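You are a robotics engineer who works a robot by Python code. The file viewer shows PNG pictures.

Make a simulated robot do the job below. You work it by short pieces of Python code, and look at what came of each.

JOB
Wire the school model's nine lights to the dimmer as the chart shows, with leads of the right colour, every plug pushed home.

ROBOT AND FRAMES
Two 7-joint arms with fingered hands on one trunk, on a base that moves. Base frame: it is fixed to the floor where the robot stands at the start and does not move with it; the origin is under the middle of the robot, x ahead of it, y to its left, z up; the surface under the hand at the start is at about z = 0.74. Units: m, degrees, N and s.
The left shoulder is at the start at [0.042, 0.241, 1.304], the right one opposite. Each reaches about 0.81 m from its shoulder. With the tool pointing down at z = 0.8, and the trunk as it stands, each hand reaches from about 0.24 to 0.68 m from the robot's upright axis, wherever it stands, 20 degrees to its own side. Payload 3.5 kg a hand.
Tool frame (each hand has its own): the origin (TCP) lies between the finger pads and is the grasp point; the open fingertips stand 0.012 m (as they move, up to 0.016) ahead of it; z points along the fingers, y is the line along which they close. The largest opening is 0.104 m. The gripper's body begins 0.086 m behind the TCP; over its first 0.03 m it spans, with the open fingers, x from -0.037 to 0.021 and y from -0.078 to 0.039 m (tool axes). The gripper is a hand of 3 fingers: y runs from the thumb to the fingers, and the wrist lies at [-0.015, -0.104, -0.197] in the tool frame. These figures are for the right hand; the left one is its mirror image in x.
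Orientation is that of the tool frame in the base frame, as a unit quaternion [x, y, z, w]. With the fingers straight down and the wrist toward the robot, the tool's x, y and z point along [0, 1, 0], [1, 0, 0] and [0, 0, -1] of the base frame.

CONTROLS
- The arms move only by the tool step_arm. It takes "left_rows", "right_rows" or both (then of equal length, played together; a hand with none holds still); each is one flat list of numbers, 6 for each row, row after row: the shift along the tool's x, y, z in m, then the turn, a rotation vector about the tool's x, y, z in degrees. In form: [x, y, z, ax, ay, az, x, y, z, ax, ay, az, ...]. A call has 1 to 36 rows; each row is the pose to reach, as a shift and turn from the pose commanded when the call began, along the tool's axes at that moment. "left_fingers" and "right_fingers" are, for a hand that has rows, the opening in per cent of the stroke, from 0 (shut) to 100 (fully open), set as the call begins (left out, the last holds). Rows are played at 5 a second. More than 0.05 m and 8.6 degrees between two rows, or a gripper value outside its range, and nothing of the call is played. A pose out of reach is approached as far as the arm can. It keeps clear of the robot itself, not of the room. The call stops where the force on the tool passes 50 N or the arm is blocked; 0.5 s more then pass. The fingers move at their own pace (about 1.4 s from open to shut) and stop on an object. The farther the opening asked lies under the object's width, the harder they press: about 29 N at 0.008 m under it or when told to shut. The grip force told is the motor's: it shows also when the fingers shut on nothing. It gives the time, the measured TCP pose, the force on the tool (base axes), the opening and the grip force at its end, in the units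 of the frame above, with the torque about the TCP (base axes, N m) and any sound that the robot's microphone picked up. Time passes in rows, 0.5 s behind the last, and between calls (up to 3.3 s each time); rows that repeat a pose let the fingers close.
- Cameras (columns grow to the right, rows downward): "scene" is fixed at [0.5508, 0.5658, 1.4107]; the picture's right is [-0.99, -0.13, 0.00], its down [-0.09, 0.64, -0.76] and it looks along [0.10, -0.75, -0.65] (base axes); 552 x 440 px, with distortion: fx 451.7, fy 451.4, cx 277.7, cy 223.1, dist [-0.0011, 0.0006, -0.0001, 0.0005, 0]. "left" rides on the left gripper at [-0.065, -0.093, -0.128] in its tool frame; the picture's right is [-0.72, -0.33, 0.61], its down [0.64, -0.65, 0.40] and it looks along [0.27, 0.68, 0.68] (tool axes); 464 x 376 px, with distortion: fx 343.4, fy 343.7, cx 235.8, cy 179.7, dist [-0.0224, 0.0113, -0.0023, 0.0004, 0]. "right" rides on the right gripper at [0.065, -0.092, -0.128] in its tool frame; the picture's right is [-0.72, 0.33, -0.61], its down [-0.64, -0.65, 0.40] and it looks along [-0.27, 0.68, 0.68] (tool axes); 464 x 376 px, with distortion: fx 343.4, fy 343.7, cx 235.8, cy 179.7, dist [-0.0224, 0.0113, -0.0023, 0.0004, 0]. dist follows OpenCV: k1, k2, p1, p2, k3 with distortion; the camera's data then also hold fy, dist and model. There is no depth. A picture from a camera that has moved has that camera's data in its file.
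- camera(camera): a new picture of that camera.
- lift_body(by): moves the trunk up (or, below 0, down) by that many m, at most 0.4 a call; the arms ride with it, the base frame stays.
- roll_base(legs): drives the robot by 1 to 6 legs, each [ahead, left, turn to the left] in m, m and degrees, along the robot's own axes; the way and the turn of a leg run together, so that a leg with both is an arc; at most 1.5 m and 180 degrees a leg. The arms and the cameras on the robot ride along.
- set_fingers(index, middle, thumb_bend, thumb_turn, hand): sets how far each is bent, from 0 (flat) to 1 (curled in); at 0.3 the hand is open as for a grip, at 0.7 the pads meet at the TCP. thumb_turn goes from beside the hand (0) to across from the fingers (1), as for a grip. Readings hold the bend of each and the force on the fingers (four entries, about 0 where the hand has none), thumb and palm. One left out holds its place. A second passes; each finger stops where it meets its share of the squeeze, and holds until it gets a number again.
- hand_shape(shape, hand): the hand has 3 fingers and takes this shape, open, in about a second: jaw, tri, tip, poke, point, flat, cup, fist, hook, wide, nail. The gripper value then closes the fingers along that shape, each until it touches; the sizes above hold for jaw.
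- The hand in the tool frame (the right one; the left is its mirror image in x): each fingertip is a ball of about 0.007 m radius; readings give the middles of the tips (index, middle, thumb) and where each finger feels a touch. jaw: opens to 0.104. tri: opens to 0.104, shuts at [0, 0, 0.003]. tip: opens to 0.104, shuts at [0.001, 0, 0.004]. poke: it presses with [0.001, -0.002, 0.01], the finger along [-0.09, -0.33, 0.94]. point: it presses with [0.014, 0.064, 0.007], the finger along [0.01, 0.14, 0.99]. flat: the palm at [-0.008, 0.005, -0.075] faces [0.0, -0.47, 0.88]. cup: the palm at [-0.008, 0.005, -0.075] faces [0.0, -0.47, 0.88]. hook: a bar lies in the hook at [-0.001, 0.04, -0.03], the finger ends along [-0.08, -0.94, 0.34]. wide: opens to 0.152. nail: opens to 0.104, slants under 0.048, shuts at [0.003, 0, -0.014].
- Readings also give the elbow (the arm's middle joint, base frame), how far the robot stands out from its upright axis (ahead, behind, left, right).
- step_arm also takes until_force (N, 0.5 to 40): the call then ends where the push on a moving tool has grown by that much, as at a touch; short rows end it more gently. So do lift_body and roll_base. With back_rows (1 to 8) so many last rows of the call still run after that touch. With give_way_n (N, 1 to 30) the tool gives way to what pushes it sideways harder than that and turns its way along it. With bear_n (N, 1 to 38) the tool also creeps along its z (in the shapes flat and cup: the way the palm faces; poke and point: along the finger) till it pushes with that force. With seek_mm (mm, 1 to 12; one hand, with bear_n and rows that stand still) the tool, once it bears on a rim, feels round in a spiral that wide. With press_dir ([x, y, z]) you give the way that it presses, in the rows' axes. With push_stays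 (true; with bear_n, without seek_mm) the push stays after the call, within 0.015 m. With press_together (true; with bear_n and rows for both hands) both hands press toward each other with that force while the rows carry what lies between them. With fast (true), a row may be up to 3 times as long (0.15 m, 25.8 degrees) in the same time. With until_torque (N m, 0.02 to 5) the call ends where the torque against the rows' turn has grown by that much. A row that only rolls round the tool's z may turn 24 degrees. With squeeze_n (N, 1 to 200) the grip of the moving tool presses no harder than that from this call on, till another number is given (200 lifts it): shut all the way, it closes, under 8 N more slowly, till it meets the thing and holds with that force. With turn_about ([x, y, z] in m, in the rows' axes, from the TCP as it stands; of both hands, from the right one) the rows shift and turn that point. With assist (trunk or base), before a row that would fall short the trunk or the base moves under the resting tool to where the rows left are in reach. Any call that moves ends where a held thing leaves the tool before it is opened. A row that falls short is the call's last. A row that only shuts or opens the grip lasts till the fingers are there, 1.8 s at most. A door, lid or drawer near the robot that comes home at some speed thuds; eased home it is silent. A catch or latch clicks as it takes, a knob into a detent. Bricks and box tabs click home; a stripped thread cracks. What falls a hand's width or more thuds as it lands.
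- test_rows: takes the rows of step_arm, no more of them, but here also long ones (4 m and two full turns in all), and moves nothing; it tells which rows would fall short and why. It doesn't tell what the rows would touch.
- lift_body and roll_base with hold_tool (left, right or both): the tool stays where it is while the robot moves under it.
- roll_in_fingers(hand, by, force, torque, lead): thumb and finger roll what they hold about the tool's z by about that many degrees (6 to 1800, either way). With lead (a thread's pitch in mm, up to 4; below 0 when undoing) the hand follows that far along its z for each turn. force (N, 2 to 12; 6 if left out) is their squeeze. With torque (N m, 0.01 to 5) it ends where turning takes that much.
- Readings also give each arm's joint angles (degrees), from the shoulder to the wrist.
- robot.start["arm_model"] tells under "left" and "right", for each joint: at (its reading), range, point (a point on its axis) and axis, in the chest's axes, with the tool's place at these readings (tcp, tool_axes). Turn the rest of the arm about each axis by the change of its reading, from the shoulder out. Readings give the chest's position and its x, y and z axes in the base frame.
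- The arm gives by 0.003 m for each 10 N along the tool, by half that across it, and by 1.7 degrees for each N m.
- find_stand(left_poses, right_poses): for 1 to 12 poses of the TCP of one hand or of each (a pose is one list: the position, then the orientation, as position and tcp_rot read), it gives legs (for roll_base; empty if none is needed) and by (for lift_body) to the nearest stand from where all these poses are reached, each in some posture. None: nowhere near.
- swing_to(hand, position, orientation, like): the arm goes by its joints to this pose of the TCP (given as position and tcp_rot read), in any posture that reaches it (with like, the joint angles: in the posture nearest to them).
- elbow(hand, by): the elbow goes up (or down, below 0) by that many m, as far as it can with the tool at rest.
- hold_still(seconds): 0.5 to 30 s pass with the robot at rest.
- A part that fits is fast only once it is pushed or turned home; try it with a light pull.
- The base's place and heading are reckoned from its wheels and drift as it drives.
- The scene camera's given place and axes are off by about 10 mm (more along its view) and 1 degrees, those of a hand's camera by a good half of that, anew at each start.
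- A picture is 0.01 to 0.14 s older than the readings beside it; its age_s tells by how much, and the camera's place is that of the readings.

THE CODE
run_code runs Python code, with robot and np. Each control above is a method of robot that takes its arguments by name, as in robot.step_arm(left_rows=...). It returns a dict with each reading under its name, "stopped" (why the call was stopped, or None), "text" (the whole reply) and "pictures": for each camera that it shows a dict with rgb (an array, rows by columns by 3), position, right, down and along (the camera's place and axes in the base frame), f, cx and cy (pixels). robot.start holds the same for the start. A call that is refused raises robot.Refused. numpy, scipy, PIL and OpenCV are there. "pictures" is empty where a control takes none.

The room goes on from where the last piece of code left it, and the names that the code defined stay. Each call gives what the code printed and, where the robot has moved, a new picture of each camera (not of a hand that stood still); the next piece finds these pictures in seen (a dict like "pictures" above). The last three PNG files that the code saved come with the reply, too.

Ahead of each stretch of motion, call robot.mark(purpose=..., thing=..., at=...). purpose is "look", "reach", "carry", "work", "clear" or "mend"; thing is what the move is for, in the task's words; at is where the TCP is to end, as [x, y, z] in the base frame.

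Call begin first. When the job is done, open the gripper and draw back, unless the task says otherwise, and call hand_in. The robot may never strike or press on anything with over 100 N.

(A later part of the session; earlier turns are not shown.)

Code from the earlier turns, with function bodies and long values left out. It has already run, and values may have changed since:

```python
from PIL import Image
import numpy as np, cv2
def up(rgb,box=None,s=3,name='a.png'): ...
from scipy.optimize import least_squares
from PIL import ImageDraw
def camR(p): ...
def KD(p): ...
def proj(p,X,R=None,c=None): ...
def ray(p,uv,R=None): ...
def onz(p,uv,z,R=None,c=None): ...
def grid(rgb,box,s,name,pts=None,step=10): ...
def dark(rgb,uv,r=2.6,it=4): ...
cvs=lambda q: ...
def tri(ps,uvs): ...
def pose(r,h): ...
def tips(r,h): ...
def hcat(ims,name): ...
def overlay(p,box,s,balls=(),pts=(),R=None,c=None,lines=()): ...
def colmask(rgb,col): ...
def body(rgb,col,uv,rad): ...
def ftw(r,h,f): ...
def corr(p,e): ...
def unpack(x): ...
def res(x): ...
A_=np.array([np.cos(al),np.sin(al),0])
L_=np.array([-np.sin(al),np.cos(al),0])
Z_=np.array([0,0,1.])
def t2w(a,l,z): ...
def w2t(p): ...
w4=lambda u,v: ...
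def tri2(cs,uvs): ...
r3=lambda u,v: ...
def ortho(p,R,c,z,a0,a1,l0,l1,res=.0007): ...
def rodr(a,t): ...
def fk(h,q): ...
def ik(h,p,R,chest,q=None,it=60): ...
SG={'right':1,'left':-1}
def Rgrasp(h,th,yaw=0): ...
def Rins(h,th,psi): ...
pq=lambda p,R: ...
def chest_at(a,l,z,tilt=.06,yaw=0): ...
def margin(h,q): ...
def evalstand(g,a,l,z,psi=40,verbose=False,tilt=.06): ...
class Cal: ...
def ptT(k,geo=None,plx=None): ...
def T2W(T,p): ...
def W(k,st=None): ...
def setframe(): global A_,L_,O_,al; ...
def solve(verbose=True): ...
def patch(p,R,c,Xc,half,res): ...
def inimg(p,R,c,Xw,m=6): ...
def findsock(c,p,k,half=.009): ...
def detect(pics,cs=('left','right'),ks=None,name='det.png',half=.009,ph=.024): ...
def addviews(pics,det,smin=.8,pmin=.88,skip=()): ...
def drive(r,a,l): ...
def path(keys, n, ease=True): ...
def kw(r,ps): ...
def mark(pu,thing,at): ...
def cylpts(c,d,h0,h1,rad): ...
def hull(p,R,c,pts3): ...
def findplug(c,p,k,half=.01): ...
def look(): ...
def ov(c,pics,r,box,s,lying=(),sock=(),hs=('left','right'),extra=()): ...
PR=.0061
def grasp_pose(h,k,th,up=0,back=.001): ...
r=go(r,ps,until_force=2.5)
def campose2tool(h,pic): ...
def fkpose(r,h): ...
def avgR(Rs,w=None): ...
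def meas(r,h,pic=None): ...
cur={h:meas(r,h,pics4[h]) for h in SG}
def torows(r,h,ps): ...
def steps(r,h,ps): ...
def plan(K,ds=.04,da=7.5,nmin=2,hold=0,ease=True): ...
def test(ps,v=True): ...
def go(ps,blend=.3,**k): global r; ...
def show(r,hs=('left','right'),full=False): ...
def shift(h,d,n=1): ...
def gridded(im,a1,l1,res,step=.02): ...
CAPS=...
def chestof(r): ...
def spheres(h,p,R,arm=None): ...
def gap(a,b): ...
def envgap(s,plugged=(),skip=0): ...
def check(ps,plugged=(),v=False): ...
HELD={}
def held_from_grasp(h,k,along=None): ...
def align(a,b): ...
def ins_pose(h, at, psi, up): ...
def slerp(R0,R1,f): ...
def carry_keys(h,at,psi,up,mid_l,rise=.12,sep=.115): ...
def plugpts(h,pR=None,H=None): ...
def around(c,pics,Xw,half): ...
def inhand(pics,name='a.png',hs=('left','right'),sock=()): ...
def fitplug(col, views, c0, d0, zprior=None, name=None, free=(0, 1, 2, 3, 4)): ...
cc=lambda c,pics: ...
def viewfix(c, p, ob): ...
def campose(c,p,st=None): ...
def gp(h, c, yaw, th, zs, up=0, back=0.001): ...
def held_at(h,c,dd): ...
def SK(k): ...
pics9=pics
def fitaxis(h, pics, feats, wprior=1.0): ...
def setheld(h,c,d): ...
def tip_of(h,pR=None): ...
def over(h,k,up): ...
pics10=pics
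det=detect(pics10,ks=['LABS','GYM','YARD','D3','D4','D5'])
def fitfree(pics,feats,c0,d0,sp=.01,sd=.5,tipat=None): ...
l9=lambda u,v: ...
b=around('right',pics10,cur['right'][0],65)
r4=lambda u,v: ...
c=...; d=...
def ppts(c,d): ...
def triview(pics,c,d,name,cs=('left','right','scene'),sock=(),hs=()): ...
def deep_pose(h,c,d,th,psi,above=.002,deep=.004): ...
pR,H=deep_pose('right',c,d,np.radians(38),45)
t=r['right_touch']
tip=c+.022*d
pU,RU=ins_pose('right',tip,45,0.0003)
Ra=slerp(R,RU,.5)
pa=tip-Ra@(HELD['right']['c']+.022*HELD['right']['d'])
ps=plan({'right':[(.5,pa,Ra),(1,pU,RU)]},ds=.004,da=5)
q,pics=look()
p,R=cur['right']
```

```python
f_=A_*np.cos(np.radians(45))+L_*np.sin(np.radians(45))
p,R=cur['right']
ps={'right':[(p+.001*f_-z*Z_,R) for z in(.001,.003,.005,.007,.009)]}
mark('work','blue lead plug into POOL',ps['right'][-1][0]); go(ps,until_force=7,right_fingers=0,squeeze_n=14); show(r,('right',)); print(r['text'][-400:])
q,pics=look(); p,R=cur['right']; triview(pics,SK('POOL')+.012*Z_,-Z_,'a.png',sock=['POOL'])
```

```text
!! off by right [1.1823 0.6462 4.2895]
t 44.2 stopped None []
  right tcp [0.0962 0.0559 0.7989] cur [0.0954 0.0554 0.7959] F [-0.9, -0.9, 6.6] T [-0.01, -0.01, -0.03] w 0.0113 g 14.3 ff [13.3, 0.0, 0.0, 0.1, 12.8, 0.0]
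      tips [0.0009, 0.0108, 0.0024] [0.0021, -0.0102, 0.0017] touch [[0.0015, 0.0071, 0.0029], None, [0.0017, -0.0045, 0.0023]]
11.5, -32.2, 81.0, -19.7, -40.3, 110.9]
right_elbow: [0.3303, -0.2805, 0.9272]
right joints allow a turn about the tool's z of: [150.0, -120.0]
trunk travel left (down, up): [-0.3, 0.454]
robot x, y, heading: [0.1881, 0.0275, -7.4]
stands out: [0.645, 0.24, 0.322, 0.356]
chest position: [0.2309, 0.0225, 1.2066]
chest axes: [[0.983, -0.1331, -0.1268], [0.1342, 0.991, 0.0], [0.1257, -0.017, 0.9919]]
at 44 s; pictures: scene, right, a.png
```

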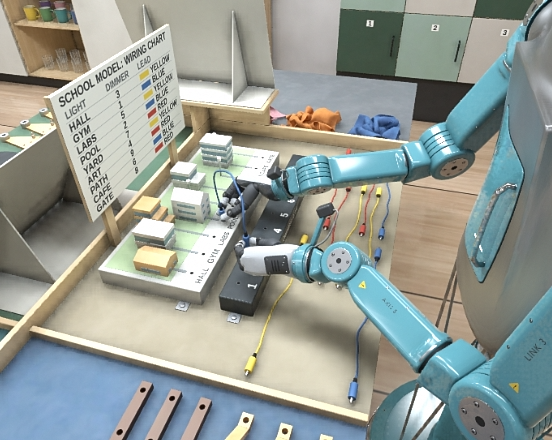

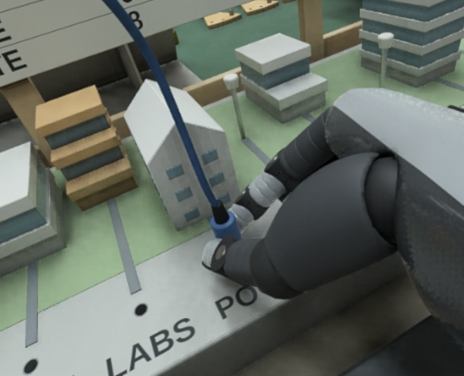

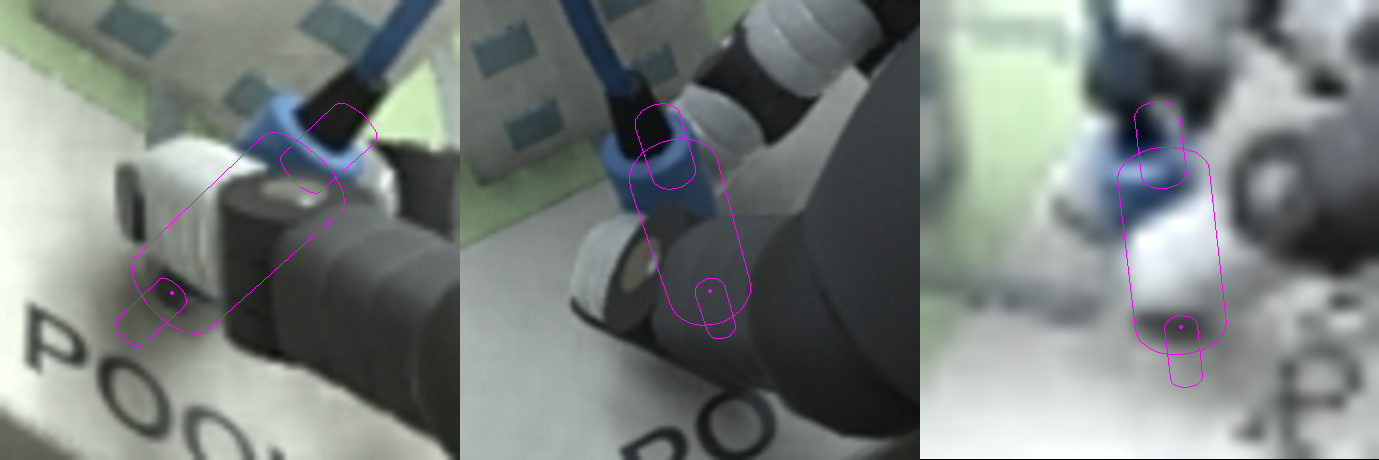

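```python
cur['right']=(ps['right'][-1][0],cur['right'][1])
p,R=cur['right']
ps={'right':[(p-.001*f_-z*Z_,R) for z in(.001,.0025,.004,.0055,.007)]}
go(ps,blend=0,until_force=8); show(r,('right',)); print(r['text'][-300:]); print([k for k in r if not k.startswith(('left','right'))])
q,pics=look(); triview(pics,SK('POOL')+.012*Z_,-Z_,'a.png',sock=['POOL'])
```

```text
!! off by right [2.0286 1.0041 6.4065]
t 45.7 stopped None []
  right tcp [0.0963 0.0557 0.794 ] cur [0.0944 0.0544 0.7876] F [-0.4, -1.5, 12.2] T [-0.02, 0.01, 0.0] w 0.0113 g 14.4 ff [14.0, 0.0, 0.0, 0.0, 13.6, 0.0]
      tips [0.0017, 0.0118, 0.004] [0.003, -0.0103, 0.0016] touch [[0.0015, 0.0067, 0.0033], None, [0.0025, -0.0051, 0.0029]]
about the tool's z of: [140.0, -110.0]
trunk travel left (down, up): [-0.3, 0.454]
robot x, y, heading: [0.1881, 0.0275, -7.4]
stands out: [0.645, 0.24, 0.323, 0.355]
chest position: [0.2315, 0.0221, 1.2048]
chest axes: [[0.983, -0.1332, -0.1262], [0.1342, 0.9909, -0.0001], [0.1251, -0.0168, 0.992]]
['stopped', 'text', 't', 'trunk travel left (down, up)', 'robot x, y, heading', 'stands out', 'chest position', 'chest axes', 'pictures']
at 46 s; pictures: scene, right, a.png
```

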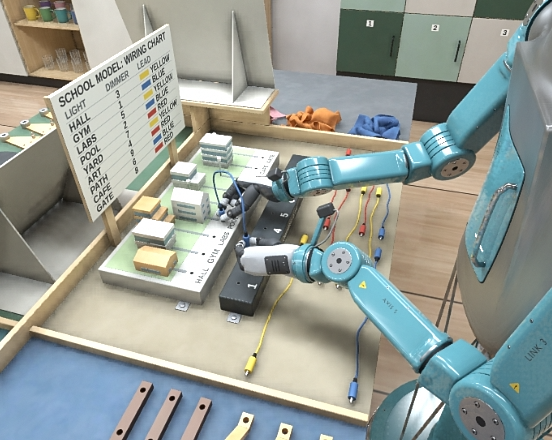

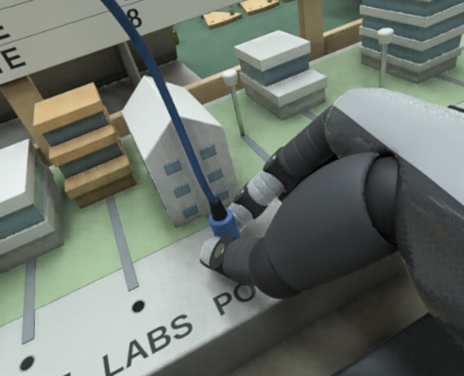

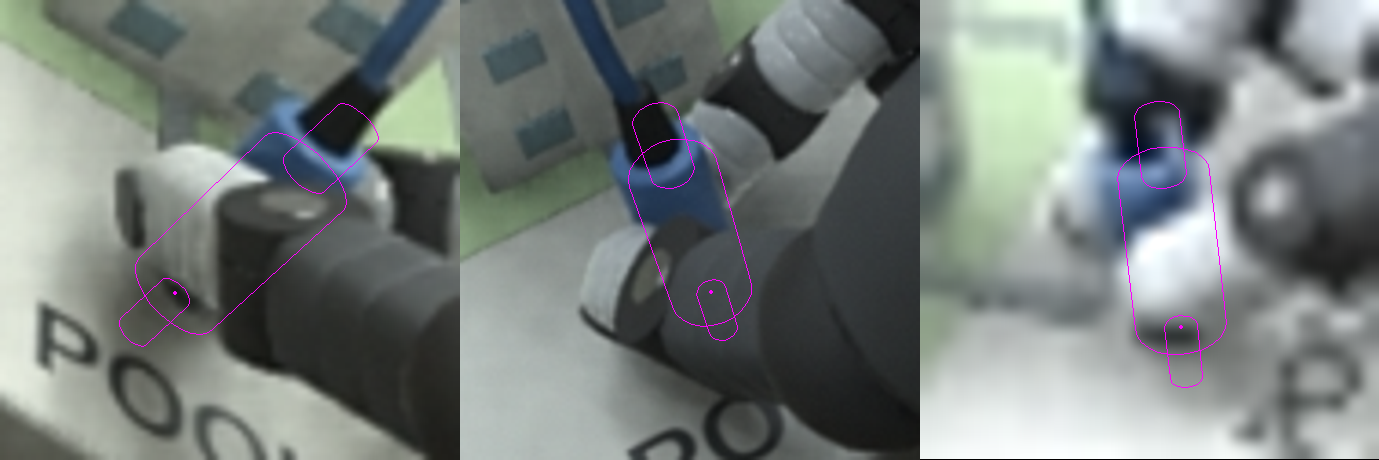

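```python
pics11=pics
def fixviews(pics,ks,smin=.7,name=None):
    det=detect(pics,ks=ks,name=name)
    for c in det:
        ob={k:d['uv'] for k,d in det[c].items() if d['sc']>smin}
        if ob: print(c,list(ob),viewfix(c,pics[c],ob)[:3]*1e3)
fixviews(pics11,['LABS','YARD'])
grid(pics11['right']['rgb'],(195,185,255,255),12,'b.png',step=5)
b=around('left',pics11,SK('POOL')+.02*Z_,30); print(b); grid(pics11['left']['rgb'],b,14,'c.png',step=5)
```

```text
left ['LABS'] [-0.1154  0.438  -0.4079]
right ['LABS'] [0.4149 0.0356 0.3474]
(350, 246, 410, 306)
at 46 s; pictures: b.png, c.png
```

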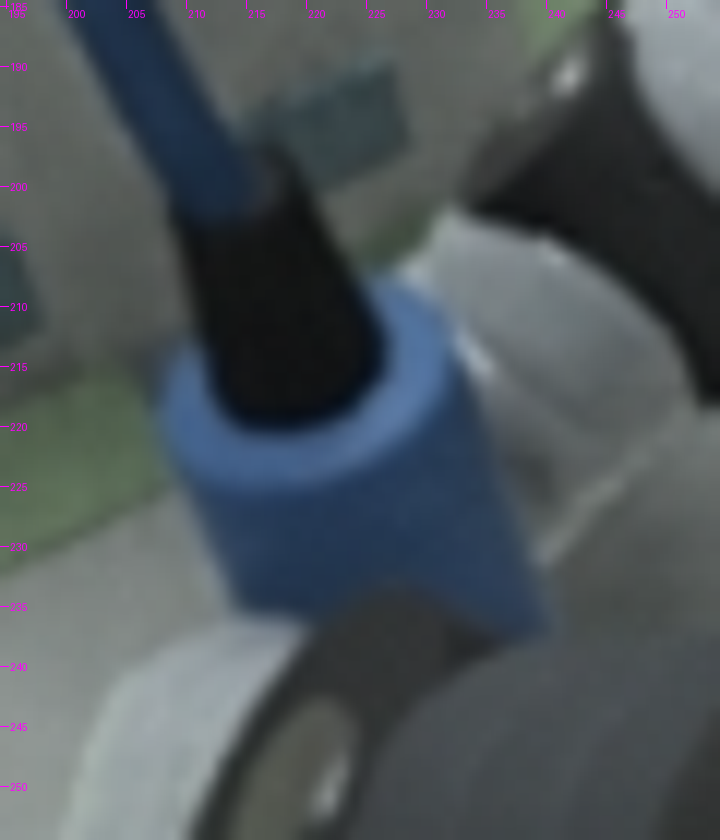

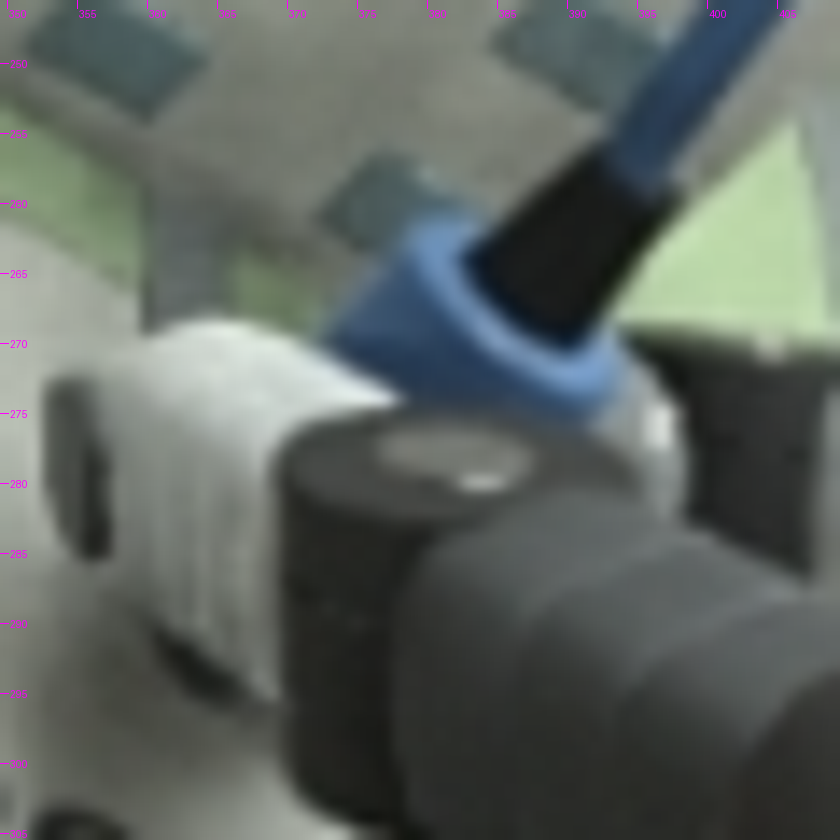

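```python
c,d=fitfree(pics11,[('left',-.013,(386,267.3),.5),('left',-.0225,(395.2,257.3),.6),('right',-.013,(219.8,216.3),.5),('right',-.0225,(213.7,200),.6)],SK('POOL')+.015*Z_,-Z_,tipat=SK('POOL'))
print('top',w2t(tri2([cc('right',pics11),cc('left',pics11)],[(219.8,216.3),(386,267.3)])),'boot',w2t(tri2([cc('right',pics11),cc('left',pics11)],[(213.7,200),(395.2,257.3)])))
triview(pics11,c,d,'a.png',sock=['POOL'],hs=('right',))
```

```text
res [ 0.8 -0.6 -1.4  1.5 -0.4 -1.5  0.3  1.1  0.1  0.1  0.1 -0.1  0.2 -0.9  0.7] 
c [0.098  0.0572 0.7958] d [-0.103  -0.0202 -0.9945] tilt 6.0 tip [0.0958 0.0567 0.7739]
top [0.0992 0.0575 0.8084] boot [0.0997 0.0578 0.8193]
at 46 s; pictures: a.png
```

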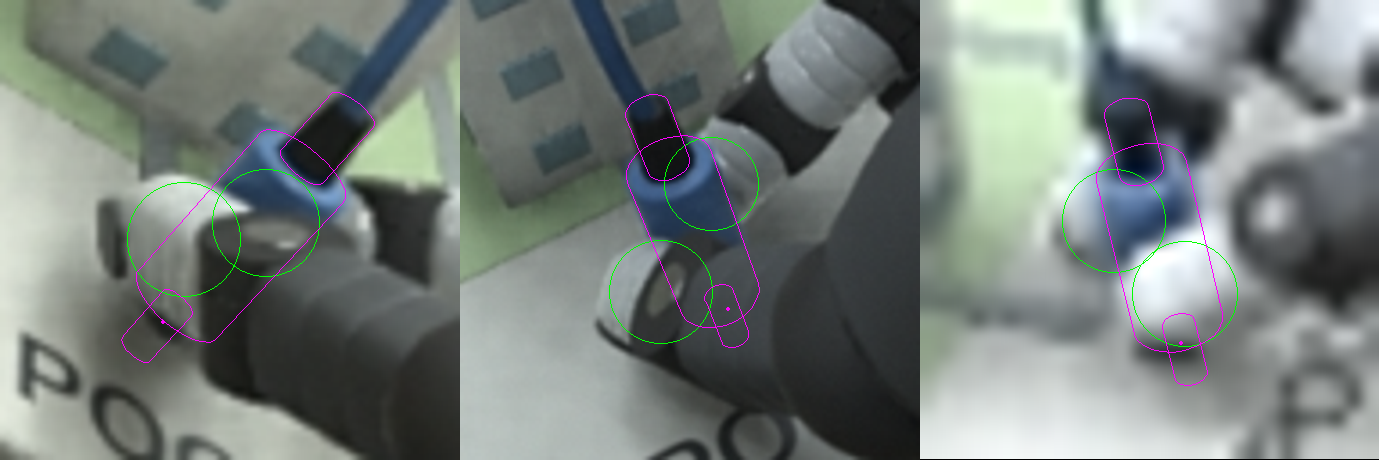

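```python
p,R=cur['right']; b_=-(.0022*A_+.0013*L_)
ps={'right':[(p+b_*u-z*Z_,R) for u,z in((.5,0),(1,0),(1.2,.001),(1.3,.002),(1.4,.0035),(1.5,.005))]}
go(ps,blend=0,until_force=10,right_fingers=0,squeeze_n=20); show(r,('right',)); print([k for k in r if not k.startswith(('left','right'))]); print(r['text'][-200:])
q,pics=look(); fixviews(pics,['LABS']); triview(pics,SK('POOL')+.012*Z_,-Z_,'a.png',sock=['POOL'])
```

```text
!! off by right [3.1756 0.2455 9.1761]
t 47.3 stopped None ['heard: snap']
  right tcp [0.0942 0.0532 0.7918] cur [0.0911 0.0525 0.7826] F [5.3, 0.7, 12.6] T [0.0, -0.05, 0.0] w 0.0107 g 19.9 ff [20.6, 0.0, 0.1, 0.1, 17.7, 0.2]
      tips [0.0015, 0.0113, 0.0025] [0.0018, -0.0102, 0.0019] touch [[0.0011, 0.0063, 0.0027], None, [0.0012, -0.0052, 0.0021]]
['stopped', 'text', 't', 'trunk travel left (down, up)', 'robot x, y, heading', 'stands out', 'chest position', 'chest axes', 'heard', 'pictures']
, 0.0276, -7.4]
stands out: [0.643, 0.24, 0.323, 0.355]
chest position: [0.2319, 0.0223, 1.2048]
chest axes: [[0.983, -0.1331, -0.1266], [0.1341, 0.991, -0.0003], [0.1255, -0.0167, 0.992]]
heard: snap
left ['LABS'] [-0.1157  0.4374 -0.4085]
right ['LABS'] [-0.1682 -2.0623 -0.3307]
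at 47 s; pictures: scene, right, a.png
```

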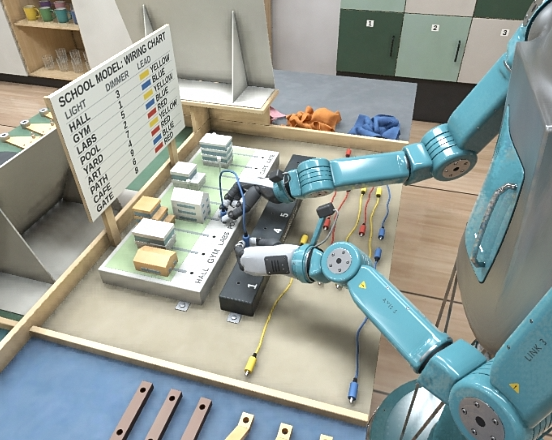

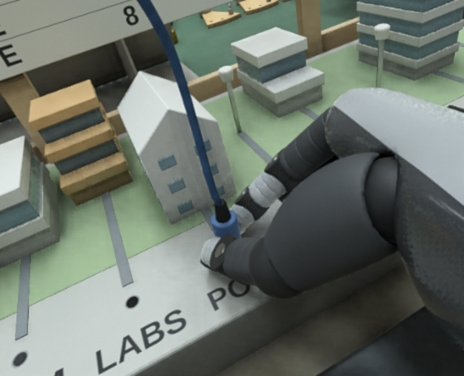

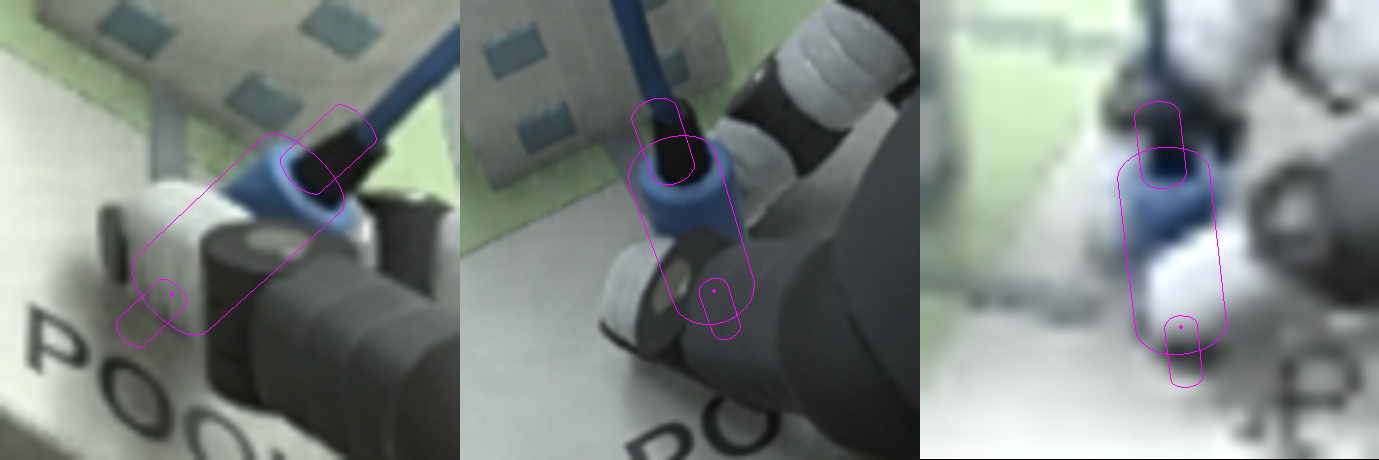

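```python
R=cur['right'][1]
tgt=t2w(.0952,.0545,.7955)
ps=plan({'right':[(1,tgt,R)]},ds=.005,hold=2)
mark('work','blue lead plug in POOL',tgt); go(ps,blend=0); show(r,('right',))
q,pics=look(); fixviews(pics,['LABS']); triview(pics,SK('POOL')+.012*Z_,-Z_,'a.png',sock=['POOL'])
```

```text
t 49.2 stopped None []
  right tcp [0.094  0.0561 0.795 ] cur [0.0952 0.0545 0.7955] F [0.3, 1.7, -0.4] T [0.04, 0.01, 0.0] w 0.0105 g 9.2 ff [6.7, 0.1, 0.0, 0.0, 8.5, 0.1]
      tips [0.0015, 0.0113, 0.0025] [-0.0009, -0.0119, 0.0034] touch [[-0.0005, 0.0061, 0.003], None, [-0.0013, -0.006, 0.0021]]
left ['LABS'] [ 0.2796 -0.2655  0.5277]
right ['LABS'] [-0.2287 -0.6077 -0.2521]
at 49 s; pictures: scene, right, a.png
```

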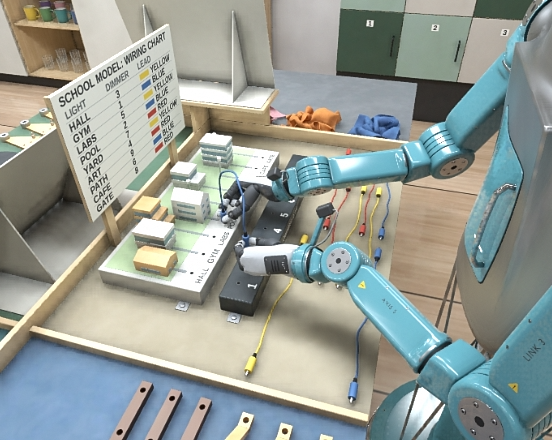

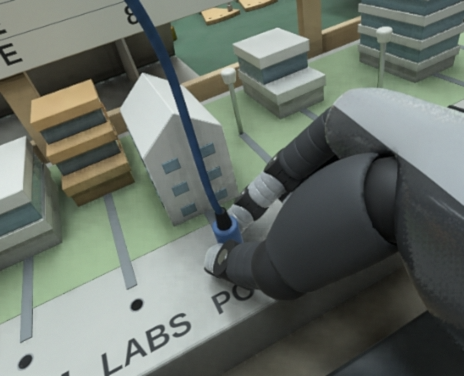

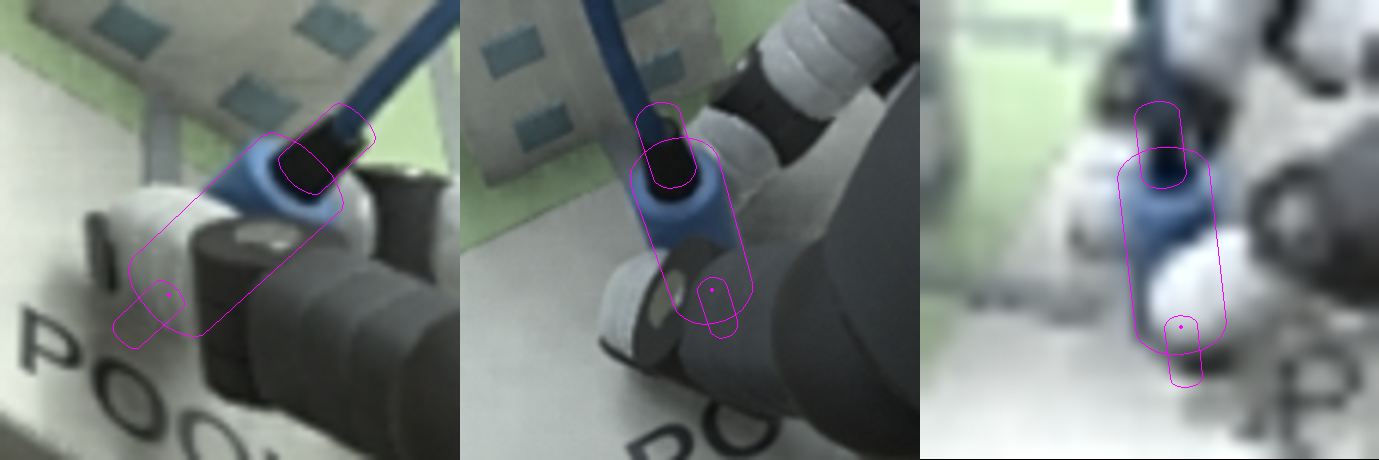

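```python
pics12=pics
grid(pics12['right']['rgb'],(195,190,255,260),12,'b.png',step=5)
grid(pics12['left']['rgb'],(350,246,410,306),14,'c.png',step=5)
grid(pics12['scene']['rgb'],(205,192,245,230),20,'a.png',step=5)
```

```text
at 49 s; pictures: b.png, c.png, a.png
```

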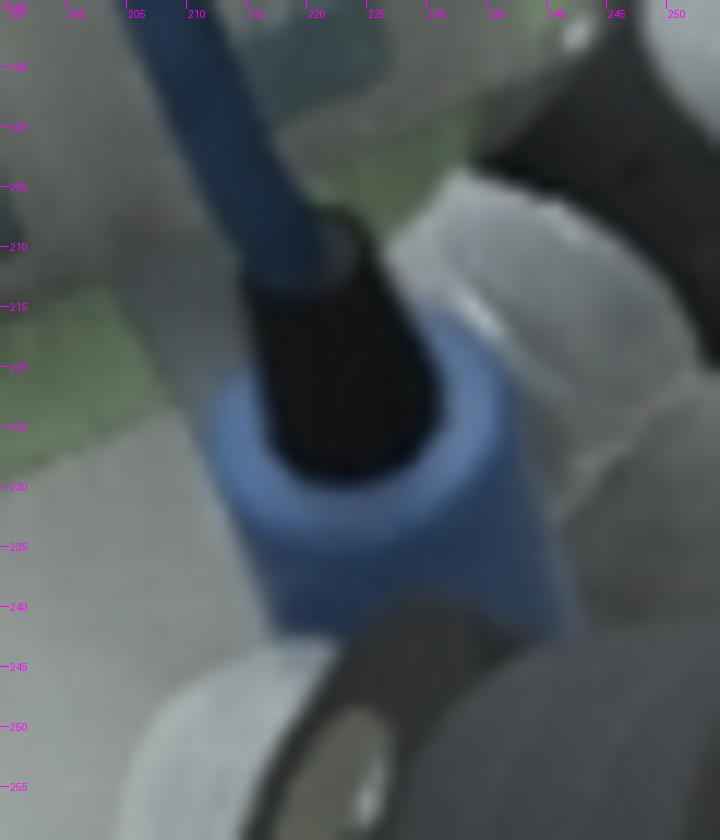

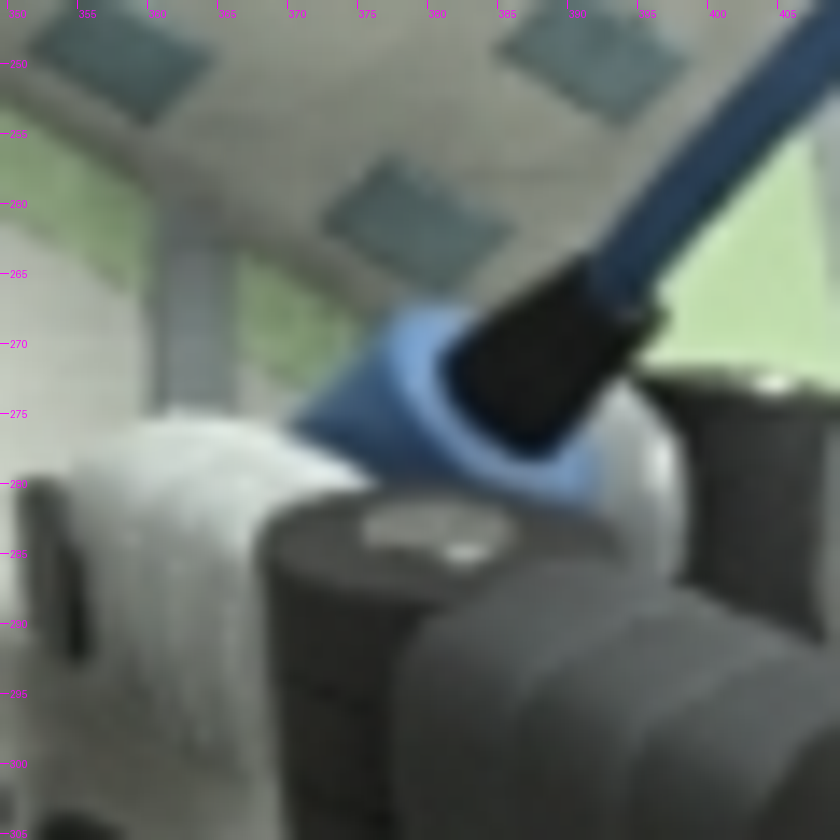

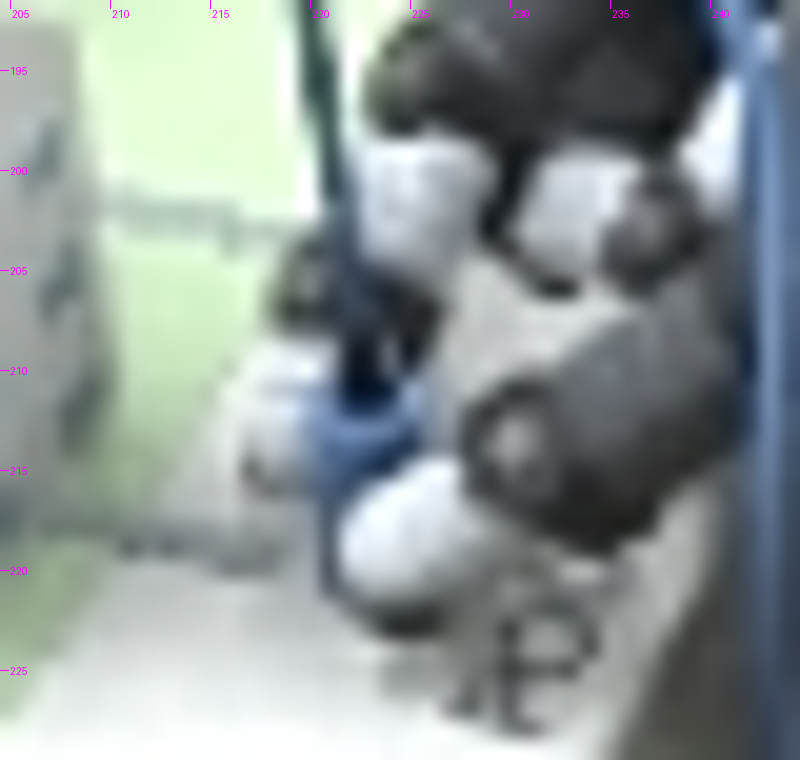

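```python
c,d=fitfree(pics12,[('left',-.013,(384.8,274.2),.5),('left',-.0235,(394.3,265.8),.6),('right',-.013,(224.3,225),.5),('right',-.0235,(219.6,210.5),.6),('scene',-.013,(222.8,211.6),.5),('scene',-.0235,(222.5,207.3),.7)],SK('POOL')+.015*Z_,-Z_)
print('top',w2t(tri2([cc('right',pics12),cc('left',pics12),cc('scene',pics12)],[(224.3,225),(384.8,274.2),(222.8,211.6)])),'boot',w2t(tri2([cc('right',pics12),cc('left',pics12)],[(219.6,210.5),(394.3,265.8)])))
triview(pics12,c,d,'a.png',sock=['POOL'])
```

```text
res [ 0.1  0.5 -0.1  0.3 -0.4 -0.2 -0.1 -0.3  0.3  0.1  0.2  0.8 -0.1  0.1 -0.3  0.  -0.1] 
c [0.0956 0.0571 0.7917] d [ 0.0321 -0.003  -0.9995] tilt 1.8 tip [0.0963 0.0571 0.7697]
top [0.0955 0.0571 0.8046] boot [0.0946 0.0573 0.8154]
at 49 s; pictures: a.png
```

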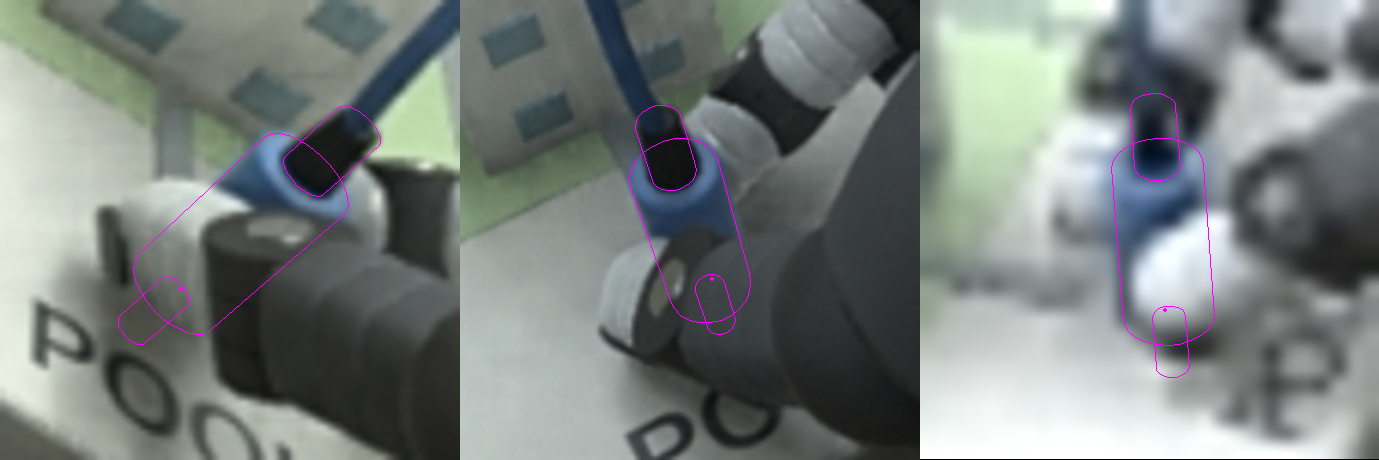

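```python
mark('work','blue lead plug in POOL',cur['right'][0]+.003*Z_)
go({'right':shift('right',.004*Z_,3)},blend=0,until_force=2.5,right_fingers=0,squeeze_n=14); show(r,('right',))
def fitaxis(h,pics,feats,sp=.004,sd=.02,v=True):
    p,R=cur[h]; H=HELD[h]; c0=p+R@H['c']; d0=R@H['d']; e1=R[:,1]; e2=np.cross(d0,e1)
    def cd(x): d=d0+x[3]*e1+x[4]*e2; return c0+x[:3],d/np.linalg.norm(d)
    def f(x):
        c,d=cd(x); return np.concatenate([(proj(pics[cam],c+s*d,*campose(cam,pics[cam]))[0]-uv)/sg for cam,s,uv,sg in feats]+[x[:3]/sp,x[3:]/sd])
    s=least_squares(f,np.zeros(5),x_scale=.001); c,d=cd(s.x)
    if v: print(h,'res',s.fun[:-5].round(1),'dc(tool)',R.T@s.x[:3]*1e3,'tilt',np.degrees(s.x[3:]).round(1),'pin tip',w2t(c+.022*d))
    return c,d
HELD['left']=dict(c=np.array([.0015,-.001,.0067]),d=np.array([.9131,0,.4077]),th=.42)
cL,dL=fitaxis('left',pics9,[('left',-.013,(253.5,231.3),.5),('scene',-.013,(245.5,235.5),.7),('left',-.0235,(265,214.3),.7)],sd=.03); setheld('left',cL,dL); print(HELD['left'])
```

```text
t 50.9 stopped None []
  right tcp [0.0947 0.0547 0.7993] cur [0.0952 0.0545 0.7995] F [1.2, 1.1, 0.4] T [-0.01, -0.03, 0.02] w 0.009 g 6.8 ff [4.3, 0.1, 0.0, 0.1, 4.6, 0.0]
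      tips [0.0007, 0.0112, 0.0036] [-0.0009, -0.0119, 0.0034] touch [[-0.0004, 0.0054, 0.003], None, [-0.0019, -0.0054, 0.0019]]
left res [ 0.4 -0.5  0.3  0.3 -0.5  0.7] dc(tool) [-3.602  -0.3891  0.1977] tilt [-0.5 -0.7] pin tip [0.0004 0.166  0.8133]
{'c': array([-0.0021, -0.0014,  0.0069]), 'd': array([ 0.9177, -0.0093,  0.3971]), 'th': 0.42}
at 51 s; pictures: scene, right
```

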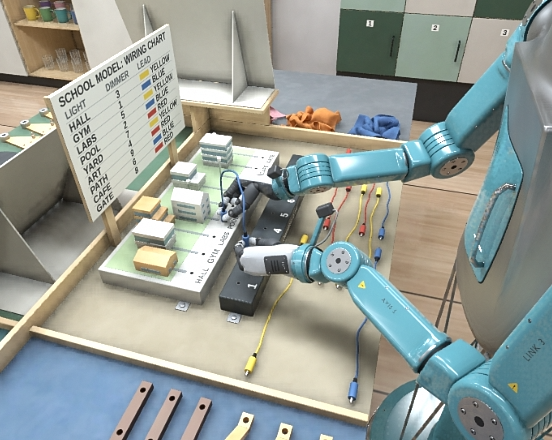

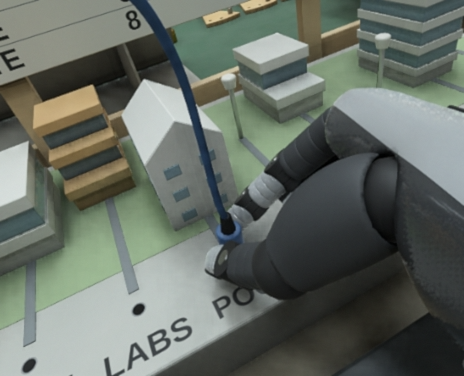

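```python
p,R=cur['right']; Rw=Rins('right',np.radians(48),np.radians(25))
pL,RL=ins_pose('left',SK('D2'),50,.005)
K={'right':[(.15,p,R),(.45,p-.04*R[:,2]+.004*Z_,R),(1,t2w(-.085,.0,.86),Rw)],'left':[(.3,*cur['left']),(1,pL,RL)]}
ps=plan(K,ds=.028,da=6); check(ps,['POOL'])
if test(ps):
    mark('clear','blue lead plug in POOL',ps['right'][-1][0]); go(ps,right_fingers=24); show(r)
    q,pics=look(); fixviews(pics,['LABS','YARD','GYM','D3','D4','D1'],.6,'det.png'); p,R=cur['left']; triview(pics,p+R@HELD['left']['c'],R@HELD['left']['d'],'a.png',sock=['D2'])
    triview(pics,W('POOL')+.013*Z_,-Z_,'b.png')
```

```text
hand gap 0.093 joint margin 16.0 env {'right': [(-0.0035, 'POOL'), (0.0104, 'box1'), (0.0242, 'box5')], 'left': [(0.0195, 'box0'), (0.0521, 'box1'), (0.0575, 'box12')]}
14 rows: every row is in reach
t 55.8 stopped None []
  left tcp [-0.0039  0.1747  0.8077] cur [-0.0037  0.1744  0.8078] F [0.9, 0.3, 0.2] T [0.0, 0.04, 0.0] w 0.0082 g 8.3 ff [5.9, 0.1, 0.1, 0.0, 5.8, 0.1]
      tips [-0.0014, 0.0088, 0.0038] [-0.0009, -0.0126, 0.0022] touch [[-0.0022, 0.006, 0.0052], None, [-0.0022, -0.0068, 0.0051]]
  right tcp [-0.0851 -0.0002  0.8584] cur [-0.085  -0.0001  0.8595] F [-1.0, 0.6, -0.1] T [0.0, 0.04, -0.01] w 0.0258 g 0.1 ff [0.1, 0.1, 0.0, 0.0, 0.1, 0.1]
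      tips [0.0002, 0.0193, 0.004] [-0.0005, -0.0204, 0.0036] touch None
left ['LABS', 'YARD', 'GYM', 'D3'] [1.0123 0.574  0.4014]
right ['YARD', 'D3', 'D4'] [ 0.5779 -0.15   -0.1681]
at 56 s; pictures: scene, right, left, det.png, a.png, b.png
```

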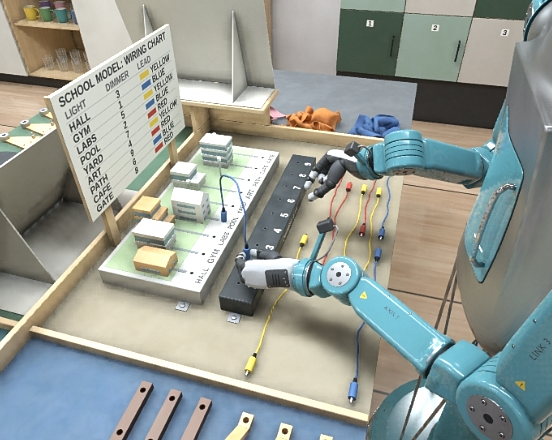

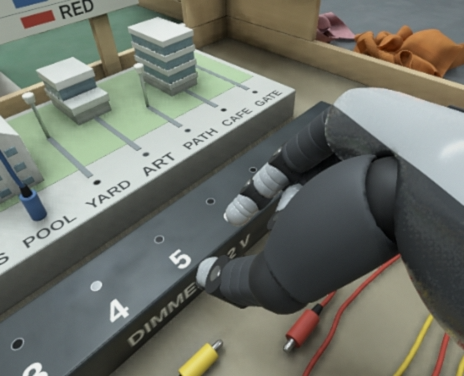

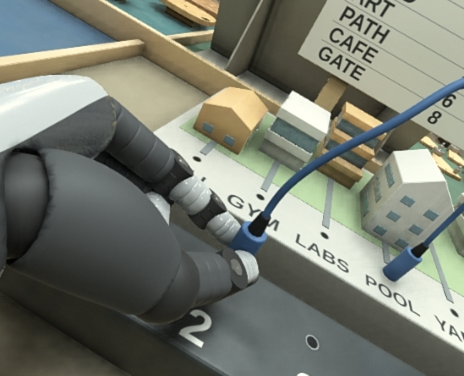

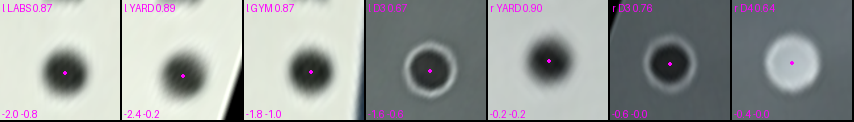

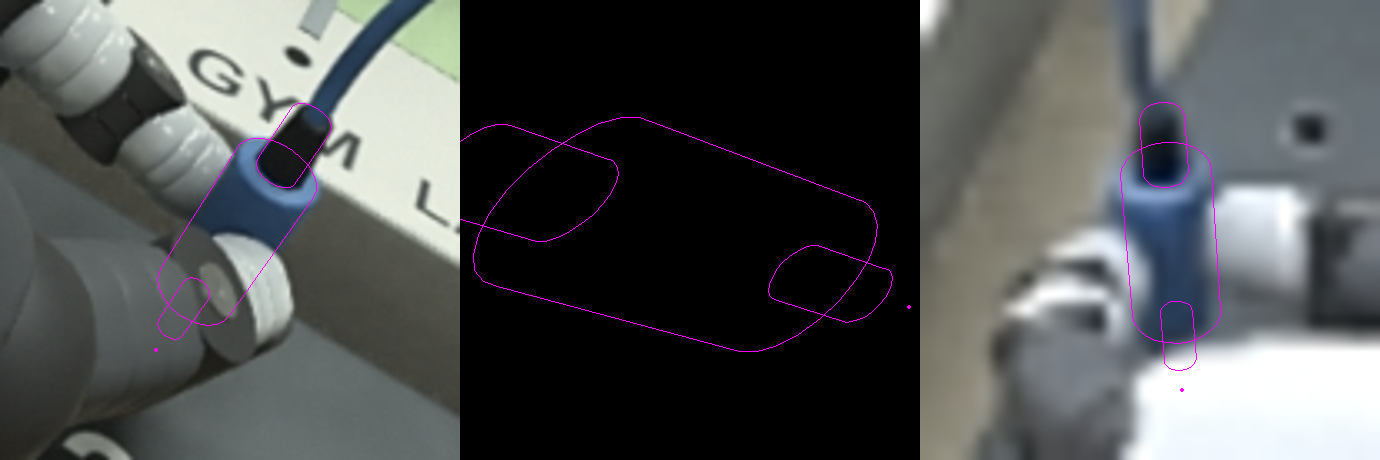

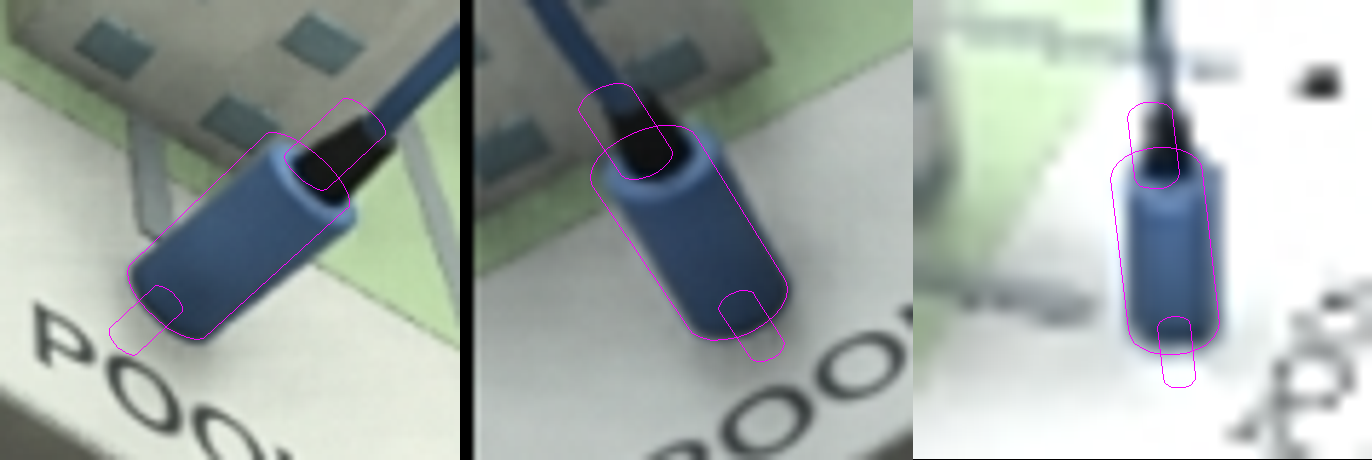

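```python
pics13=pics
def chroma(im,col):
    a=im.astype(np.float32)+8; r_,g,b=a[...,0],a[...,1],a[...,2]; s=a.sum(2)
    return {'B':(b-r_)/s,'R':(r_-g)/s,'Y':(np.minimum(r_,g)-b)/s-1.0*np.maximum(0,(r_-g)/s-.03)}[col]
def conepts(c,d,h0,h1,r0,r1): return np.r_[cylpts(c,d,h0,h0,r0),cylpts(c,d,h1,h1,r1)]
def fitbody(col,pics,c0,d0,cs=('left','right','scene'),sp=(.003,.003,.003),sd=.03,tipat=None,name=None,occl=True,axes=None,v=True,sock=()):
    data=[]; sph=np.concatenate([spheres(h,*cur[h]) for h in SG]) if occl else np.zeros((0,4))
    if occl:   # fingers as they are now bent
        sph=[]
        for h in SG:
            C=CAPS.copy(); tp=np.array(r[h+'_fingertips']); di=tp[0,1]-.011; dt=tp[2,1]+.012
            C[0,1]+=di; C[0,4]+=di*.8; C[1,1]+=di*.8; C[1,4]+=di*.5; C[2,1]+=di*.5; C[6,1]+=dt; C[6,4]+=dt*.8; C[7,1]+=dt*.8; C[7,4]+=dt*.4; C[8,1]+=dt*.4
            s=np.concatenate([np.c_[np.linspace(c[:3],c[3:6],12),np.full(12,c[6])] for c in C]); s[:,0]*=SG[h]; s[:,:3]=s[:,:3]@cur[h][1].T+cur[h][0]; sph.append(s)
        sph=np.concatenate(sph)
    for cam in cs:
        p=pics[cam]; R,cc_=campose(cam,p)
        if not inimg(p,R,cc_,c0,8): continue
        dist=np.linalg.norm(c0-cc_); u,v_=proj(p,c0,R,cc_)[0]; hw=int(.027*p['f']/dist)+2; s=max(2,int(round(90/hw)))
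        lo=np.array([int(u)-hw,int(v_)-hw]); rgb=np.asarray(p['rgb']).astype(np.uint8); pad=cv2.copyMakeBorder(rgb,100,100,100,100,cv2.BORDER_CONSTANT,value=(128,128,128))
        im=cv2.resize(pad[100+lo[1]:100+lo[1]+2*hw,100+lo[0]:100+lo[0]+2*hw],None,fx=s,fy=s,interpolation=cv2.INTER_CUBIC)
        def fill(pts,lo=lo,s=s,p=p,R=R,cc_=cc_,sh=im.shape[:2]):
            T=np.zeros(sh,np.uint8); cv2.fillConvexPoly(T,(((hull(p,R,cc_,pts)-lo+.5)*s-.5)*64).round().astype(np.int32),255,cv2.LINE_AA,6); return T.astype(np.float32)/255
        occ=np.zeros(im.shape[:2],np.uint8)
        for q_ in sph:
            z=(q_[:3]-cc_)@R[:,2]
            if z>.035 and np.linalg.norm(q_[:3]-cc_)<dist+.001 and z/np.linalg.norm(q_[:3]-cc_)>.6:
                x=(proj(p,q_[:3],R,cc_)[0]-lo+.5)*s; cv2.circle(occ,(int(x[0]),int(x[1])),int((q_[3]+.001)*p['f']/z*s),1,-1)
        ch=chroma(im,col); B=fill(cylpts(c0,d0,-.013,.013,PR)); roi=fill(cylpts(c0,d0,-.0185,.017,PR+.004))>.5
        lead=fill(cylpts(c0,d0,-.04,-.021,.0035))>.5
        w=(roi&(occ==0)&~lead).astype(np.float32)
        inside=ch[(B>.5)&(w>0)]; outside=ch[(B<.5)&(w>0)]
        if len(inside)<.12*B.sum() or len(outside)<20: continue
        hi,lo_=np.percentile(inside,70),np.median(outside)
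        if hi-lo_<.04: continue
        m=np.clip((ch-lo_)/(hi-lo_),0,1); m=np.clip((m-.2)/.55,0,1)
        data.append(dict(cam=cam,fill=fill,m=cv2.GaussianBlur(m,(0,0),s*.7),w=w,s=s,im=im,lo=lo,cc=cc_,p=p,R=R))
    Ax=np.eye(3) if axes is None else axes; e1=np.cross(d0,[.9,.3,.1]); e1/=np.linalg.norm(e1); e2=np.cross(d0,e1)
    def cd(x): d=d0+x[3]*.04*e1+x[4]*.04*e2; return c0+Ax@x[:3]*.001,d/np.linalg.norm(d)
    def f(x):
        c,d=cd(x); o=[]
        for D in data:
            T=D['fill'](cylpts(c,d,-.013,.013,PR))
            if (D['cc']-c)@d<0: T=T*(1-D['fill'](conepts(c,d,-.013,-.0235,.0038,.0026)))
            T=cv2.GaussianBlur(T,(0,0),D['s']*1.0); k=max(1,D['s']//2); o.append(((T-D['m'])*D['w'])[::k,::k].ravel()*k/D['s']*(1.2 if D['cam']=='scene' else .9))
        o+=[x[:3]*.001/np.array(sp),x[3:]*.04/sd]
        if tipat is not None: o.append((c+.02*d-tipat)[:2]/.0007)
        return np.concatenate(o)
    x=np.zeros(5)
    for it in range(12):
        f0=f(x); J=np.array([(f(x+e*.25)-f(x-e*.25))/.5 for e in np.eye(5)]).T; dx=-np.linalg.solve(J.T@J+1e-3*np.eye(5),J.T@f0); x+=np.clip(dx,-1.5,1.5)
        if np.abs(dx).max()<.03: break
    c,d=cd(x)
    if v: print('fit',[D['cam'] for D in data],'shift',x[:3].round(1),'c',w2t(c),'d',np.array([d@A_,d@L_,d[2]]).round(3),'tip',w2t(c+.022*d))
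    ims=[]
    for D in data:
        k=340/D['im'].shape[0]; I=Image.fromarray((D['im']*(.75+.25*D['w'][...,None])).astype(np.uint8)).resize((340,340),Image.BICUBIC); dr=ImageDraw.Draw(I)
        for q_ in (cylpts(c,d,-.013,.013,PR),cylpts(c,d,.013,.022,.0022),conepts(c,d,-.013,-.0235,.0038,.0026)): dr.polygon([tuple(x) for x in (hull(D['p'],D['R'],D['cc'],q_)-D['lo']+.5)*D['s']*k],outline=(255,0,255))
        for sk in sock:
            x_=(proj(D['p'],W(sk),D['R'],D['cc'])[0]-D['lo']+.5)*D['s']*k; dr.ellipse([x_[0]-2,x_[1]-2,x_[0]+2,x_[1]+2],fill=(0,255,0))
        ims.append(I)
    if name and ims: hcat(ims,name)
    fitbody.ims=ims
    return c,d
p,R=cur['left']; cL,dL=fitbody('B',pics13,p+R@HELD['left']['c'],R@HELD['left']['d'],name='a.png',sock=['D2']); print(ptT('D2'))
c_,d_=fitbody('B',pics13,W('POOL')+.013*Z_,-Z_,sd=.1,name='b.png'); print(ptT('POOL'))
```

```text
fit ['left', 'scene'] shift [ 1.9 -0.9 -0.2] c [0.0019 0.1675 0.8067] d [-0.04  -0.001 -0.999] tip [0.001  0.1674 0.7847]
[0.     0.1679 0.7789]
fit ['left', 'right', 'scene'] shift [-0.3 -0.9  0.7] c [0.0968 0.0553 0.7926] d [-0.04   0.066 -0.997] tip [0.0959 0.0567 0.7707]
[0.097  0.0562 0.7789]
at 56 s; pictures: a.png, b.png
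```

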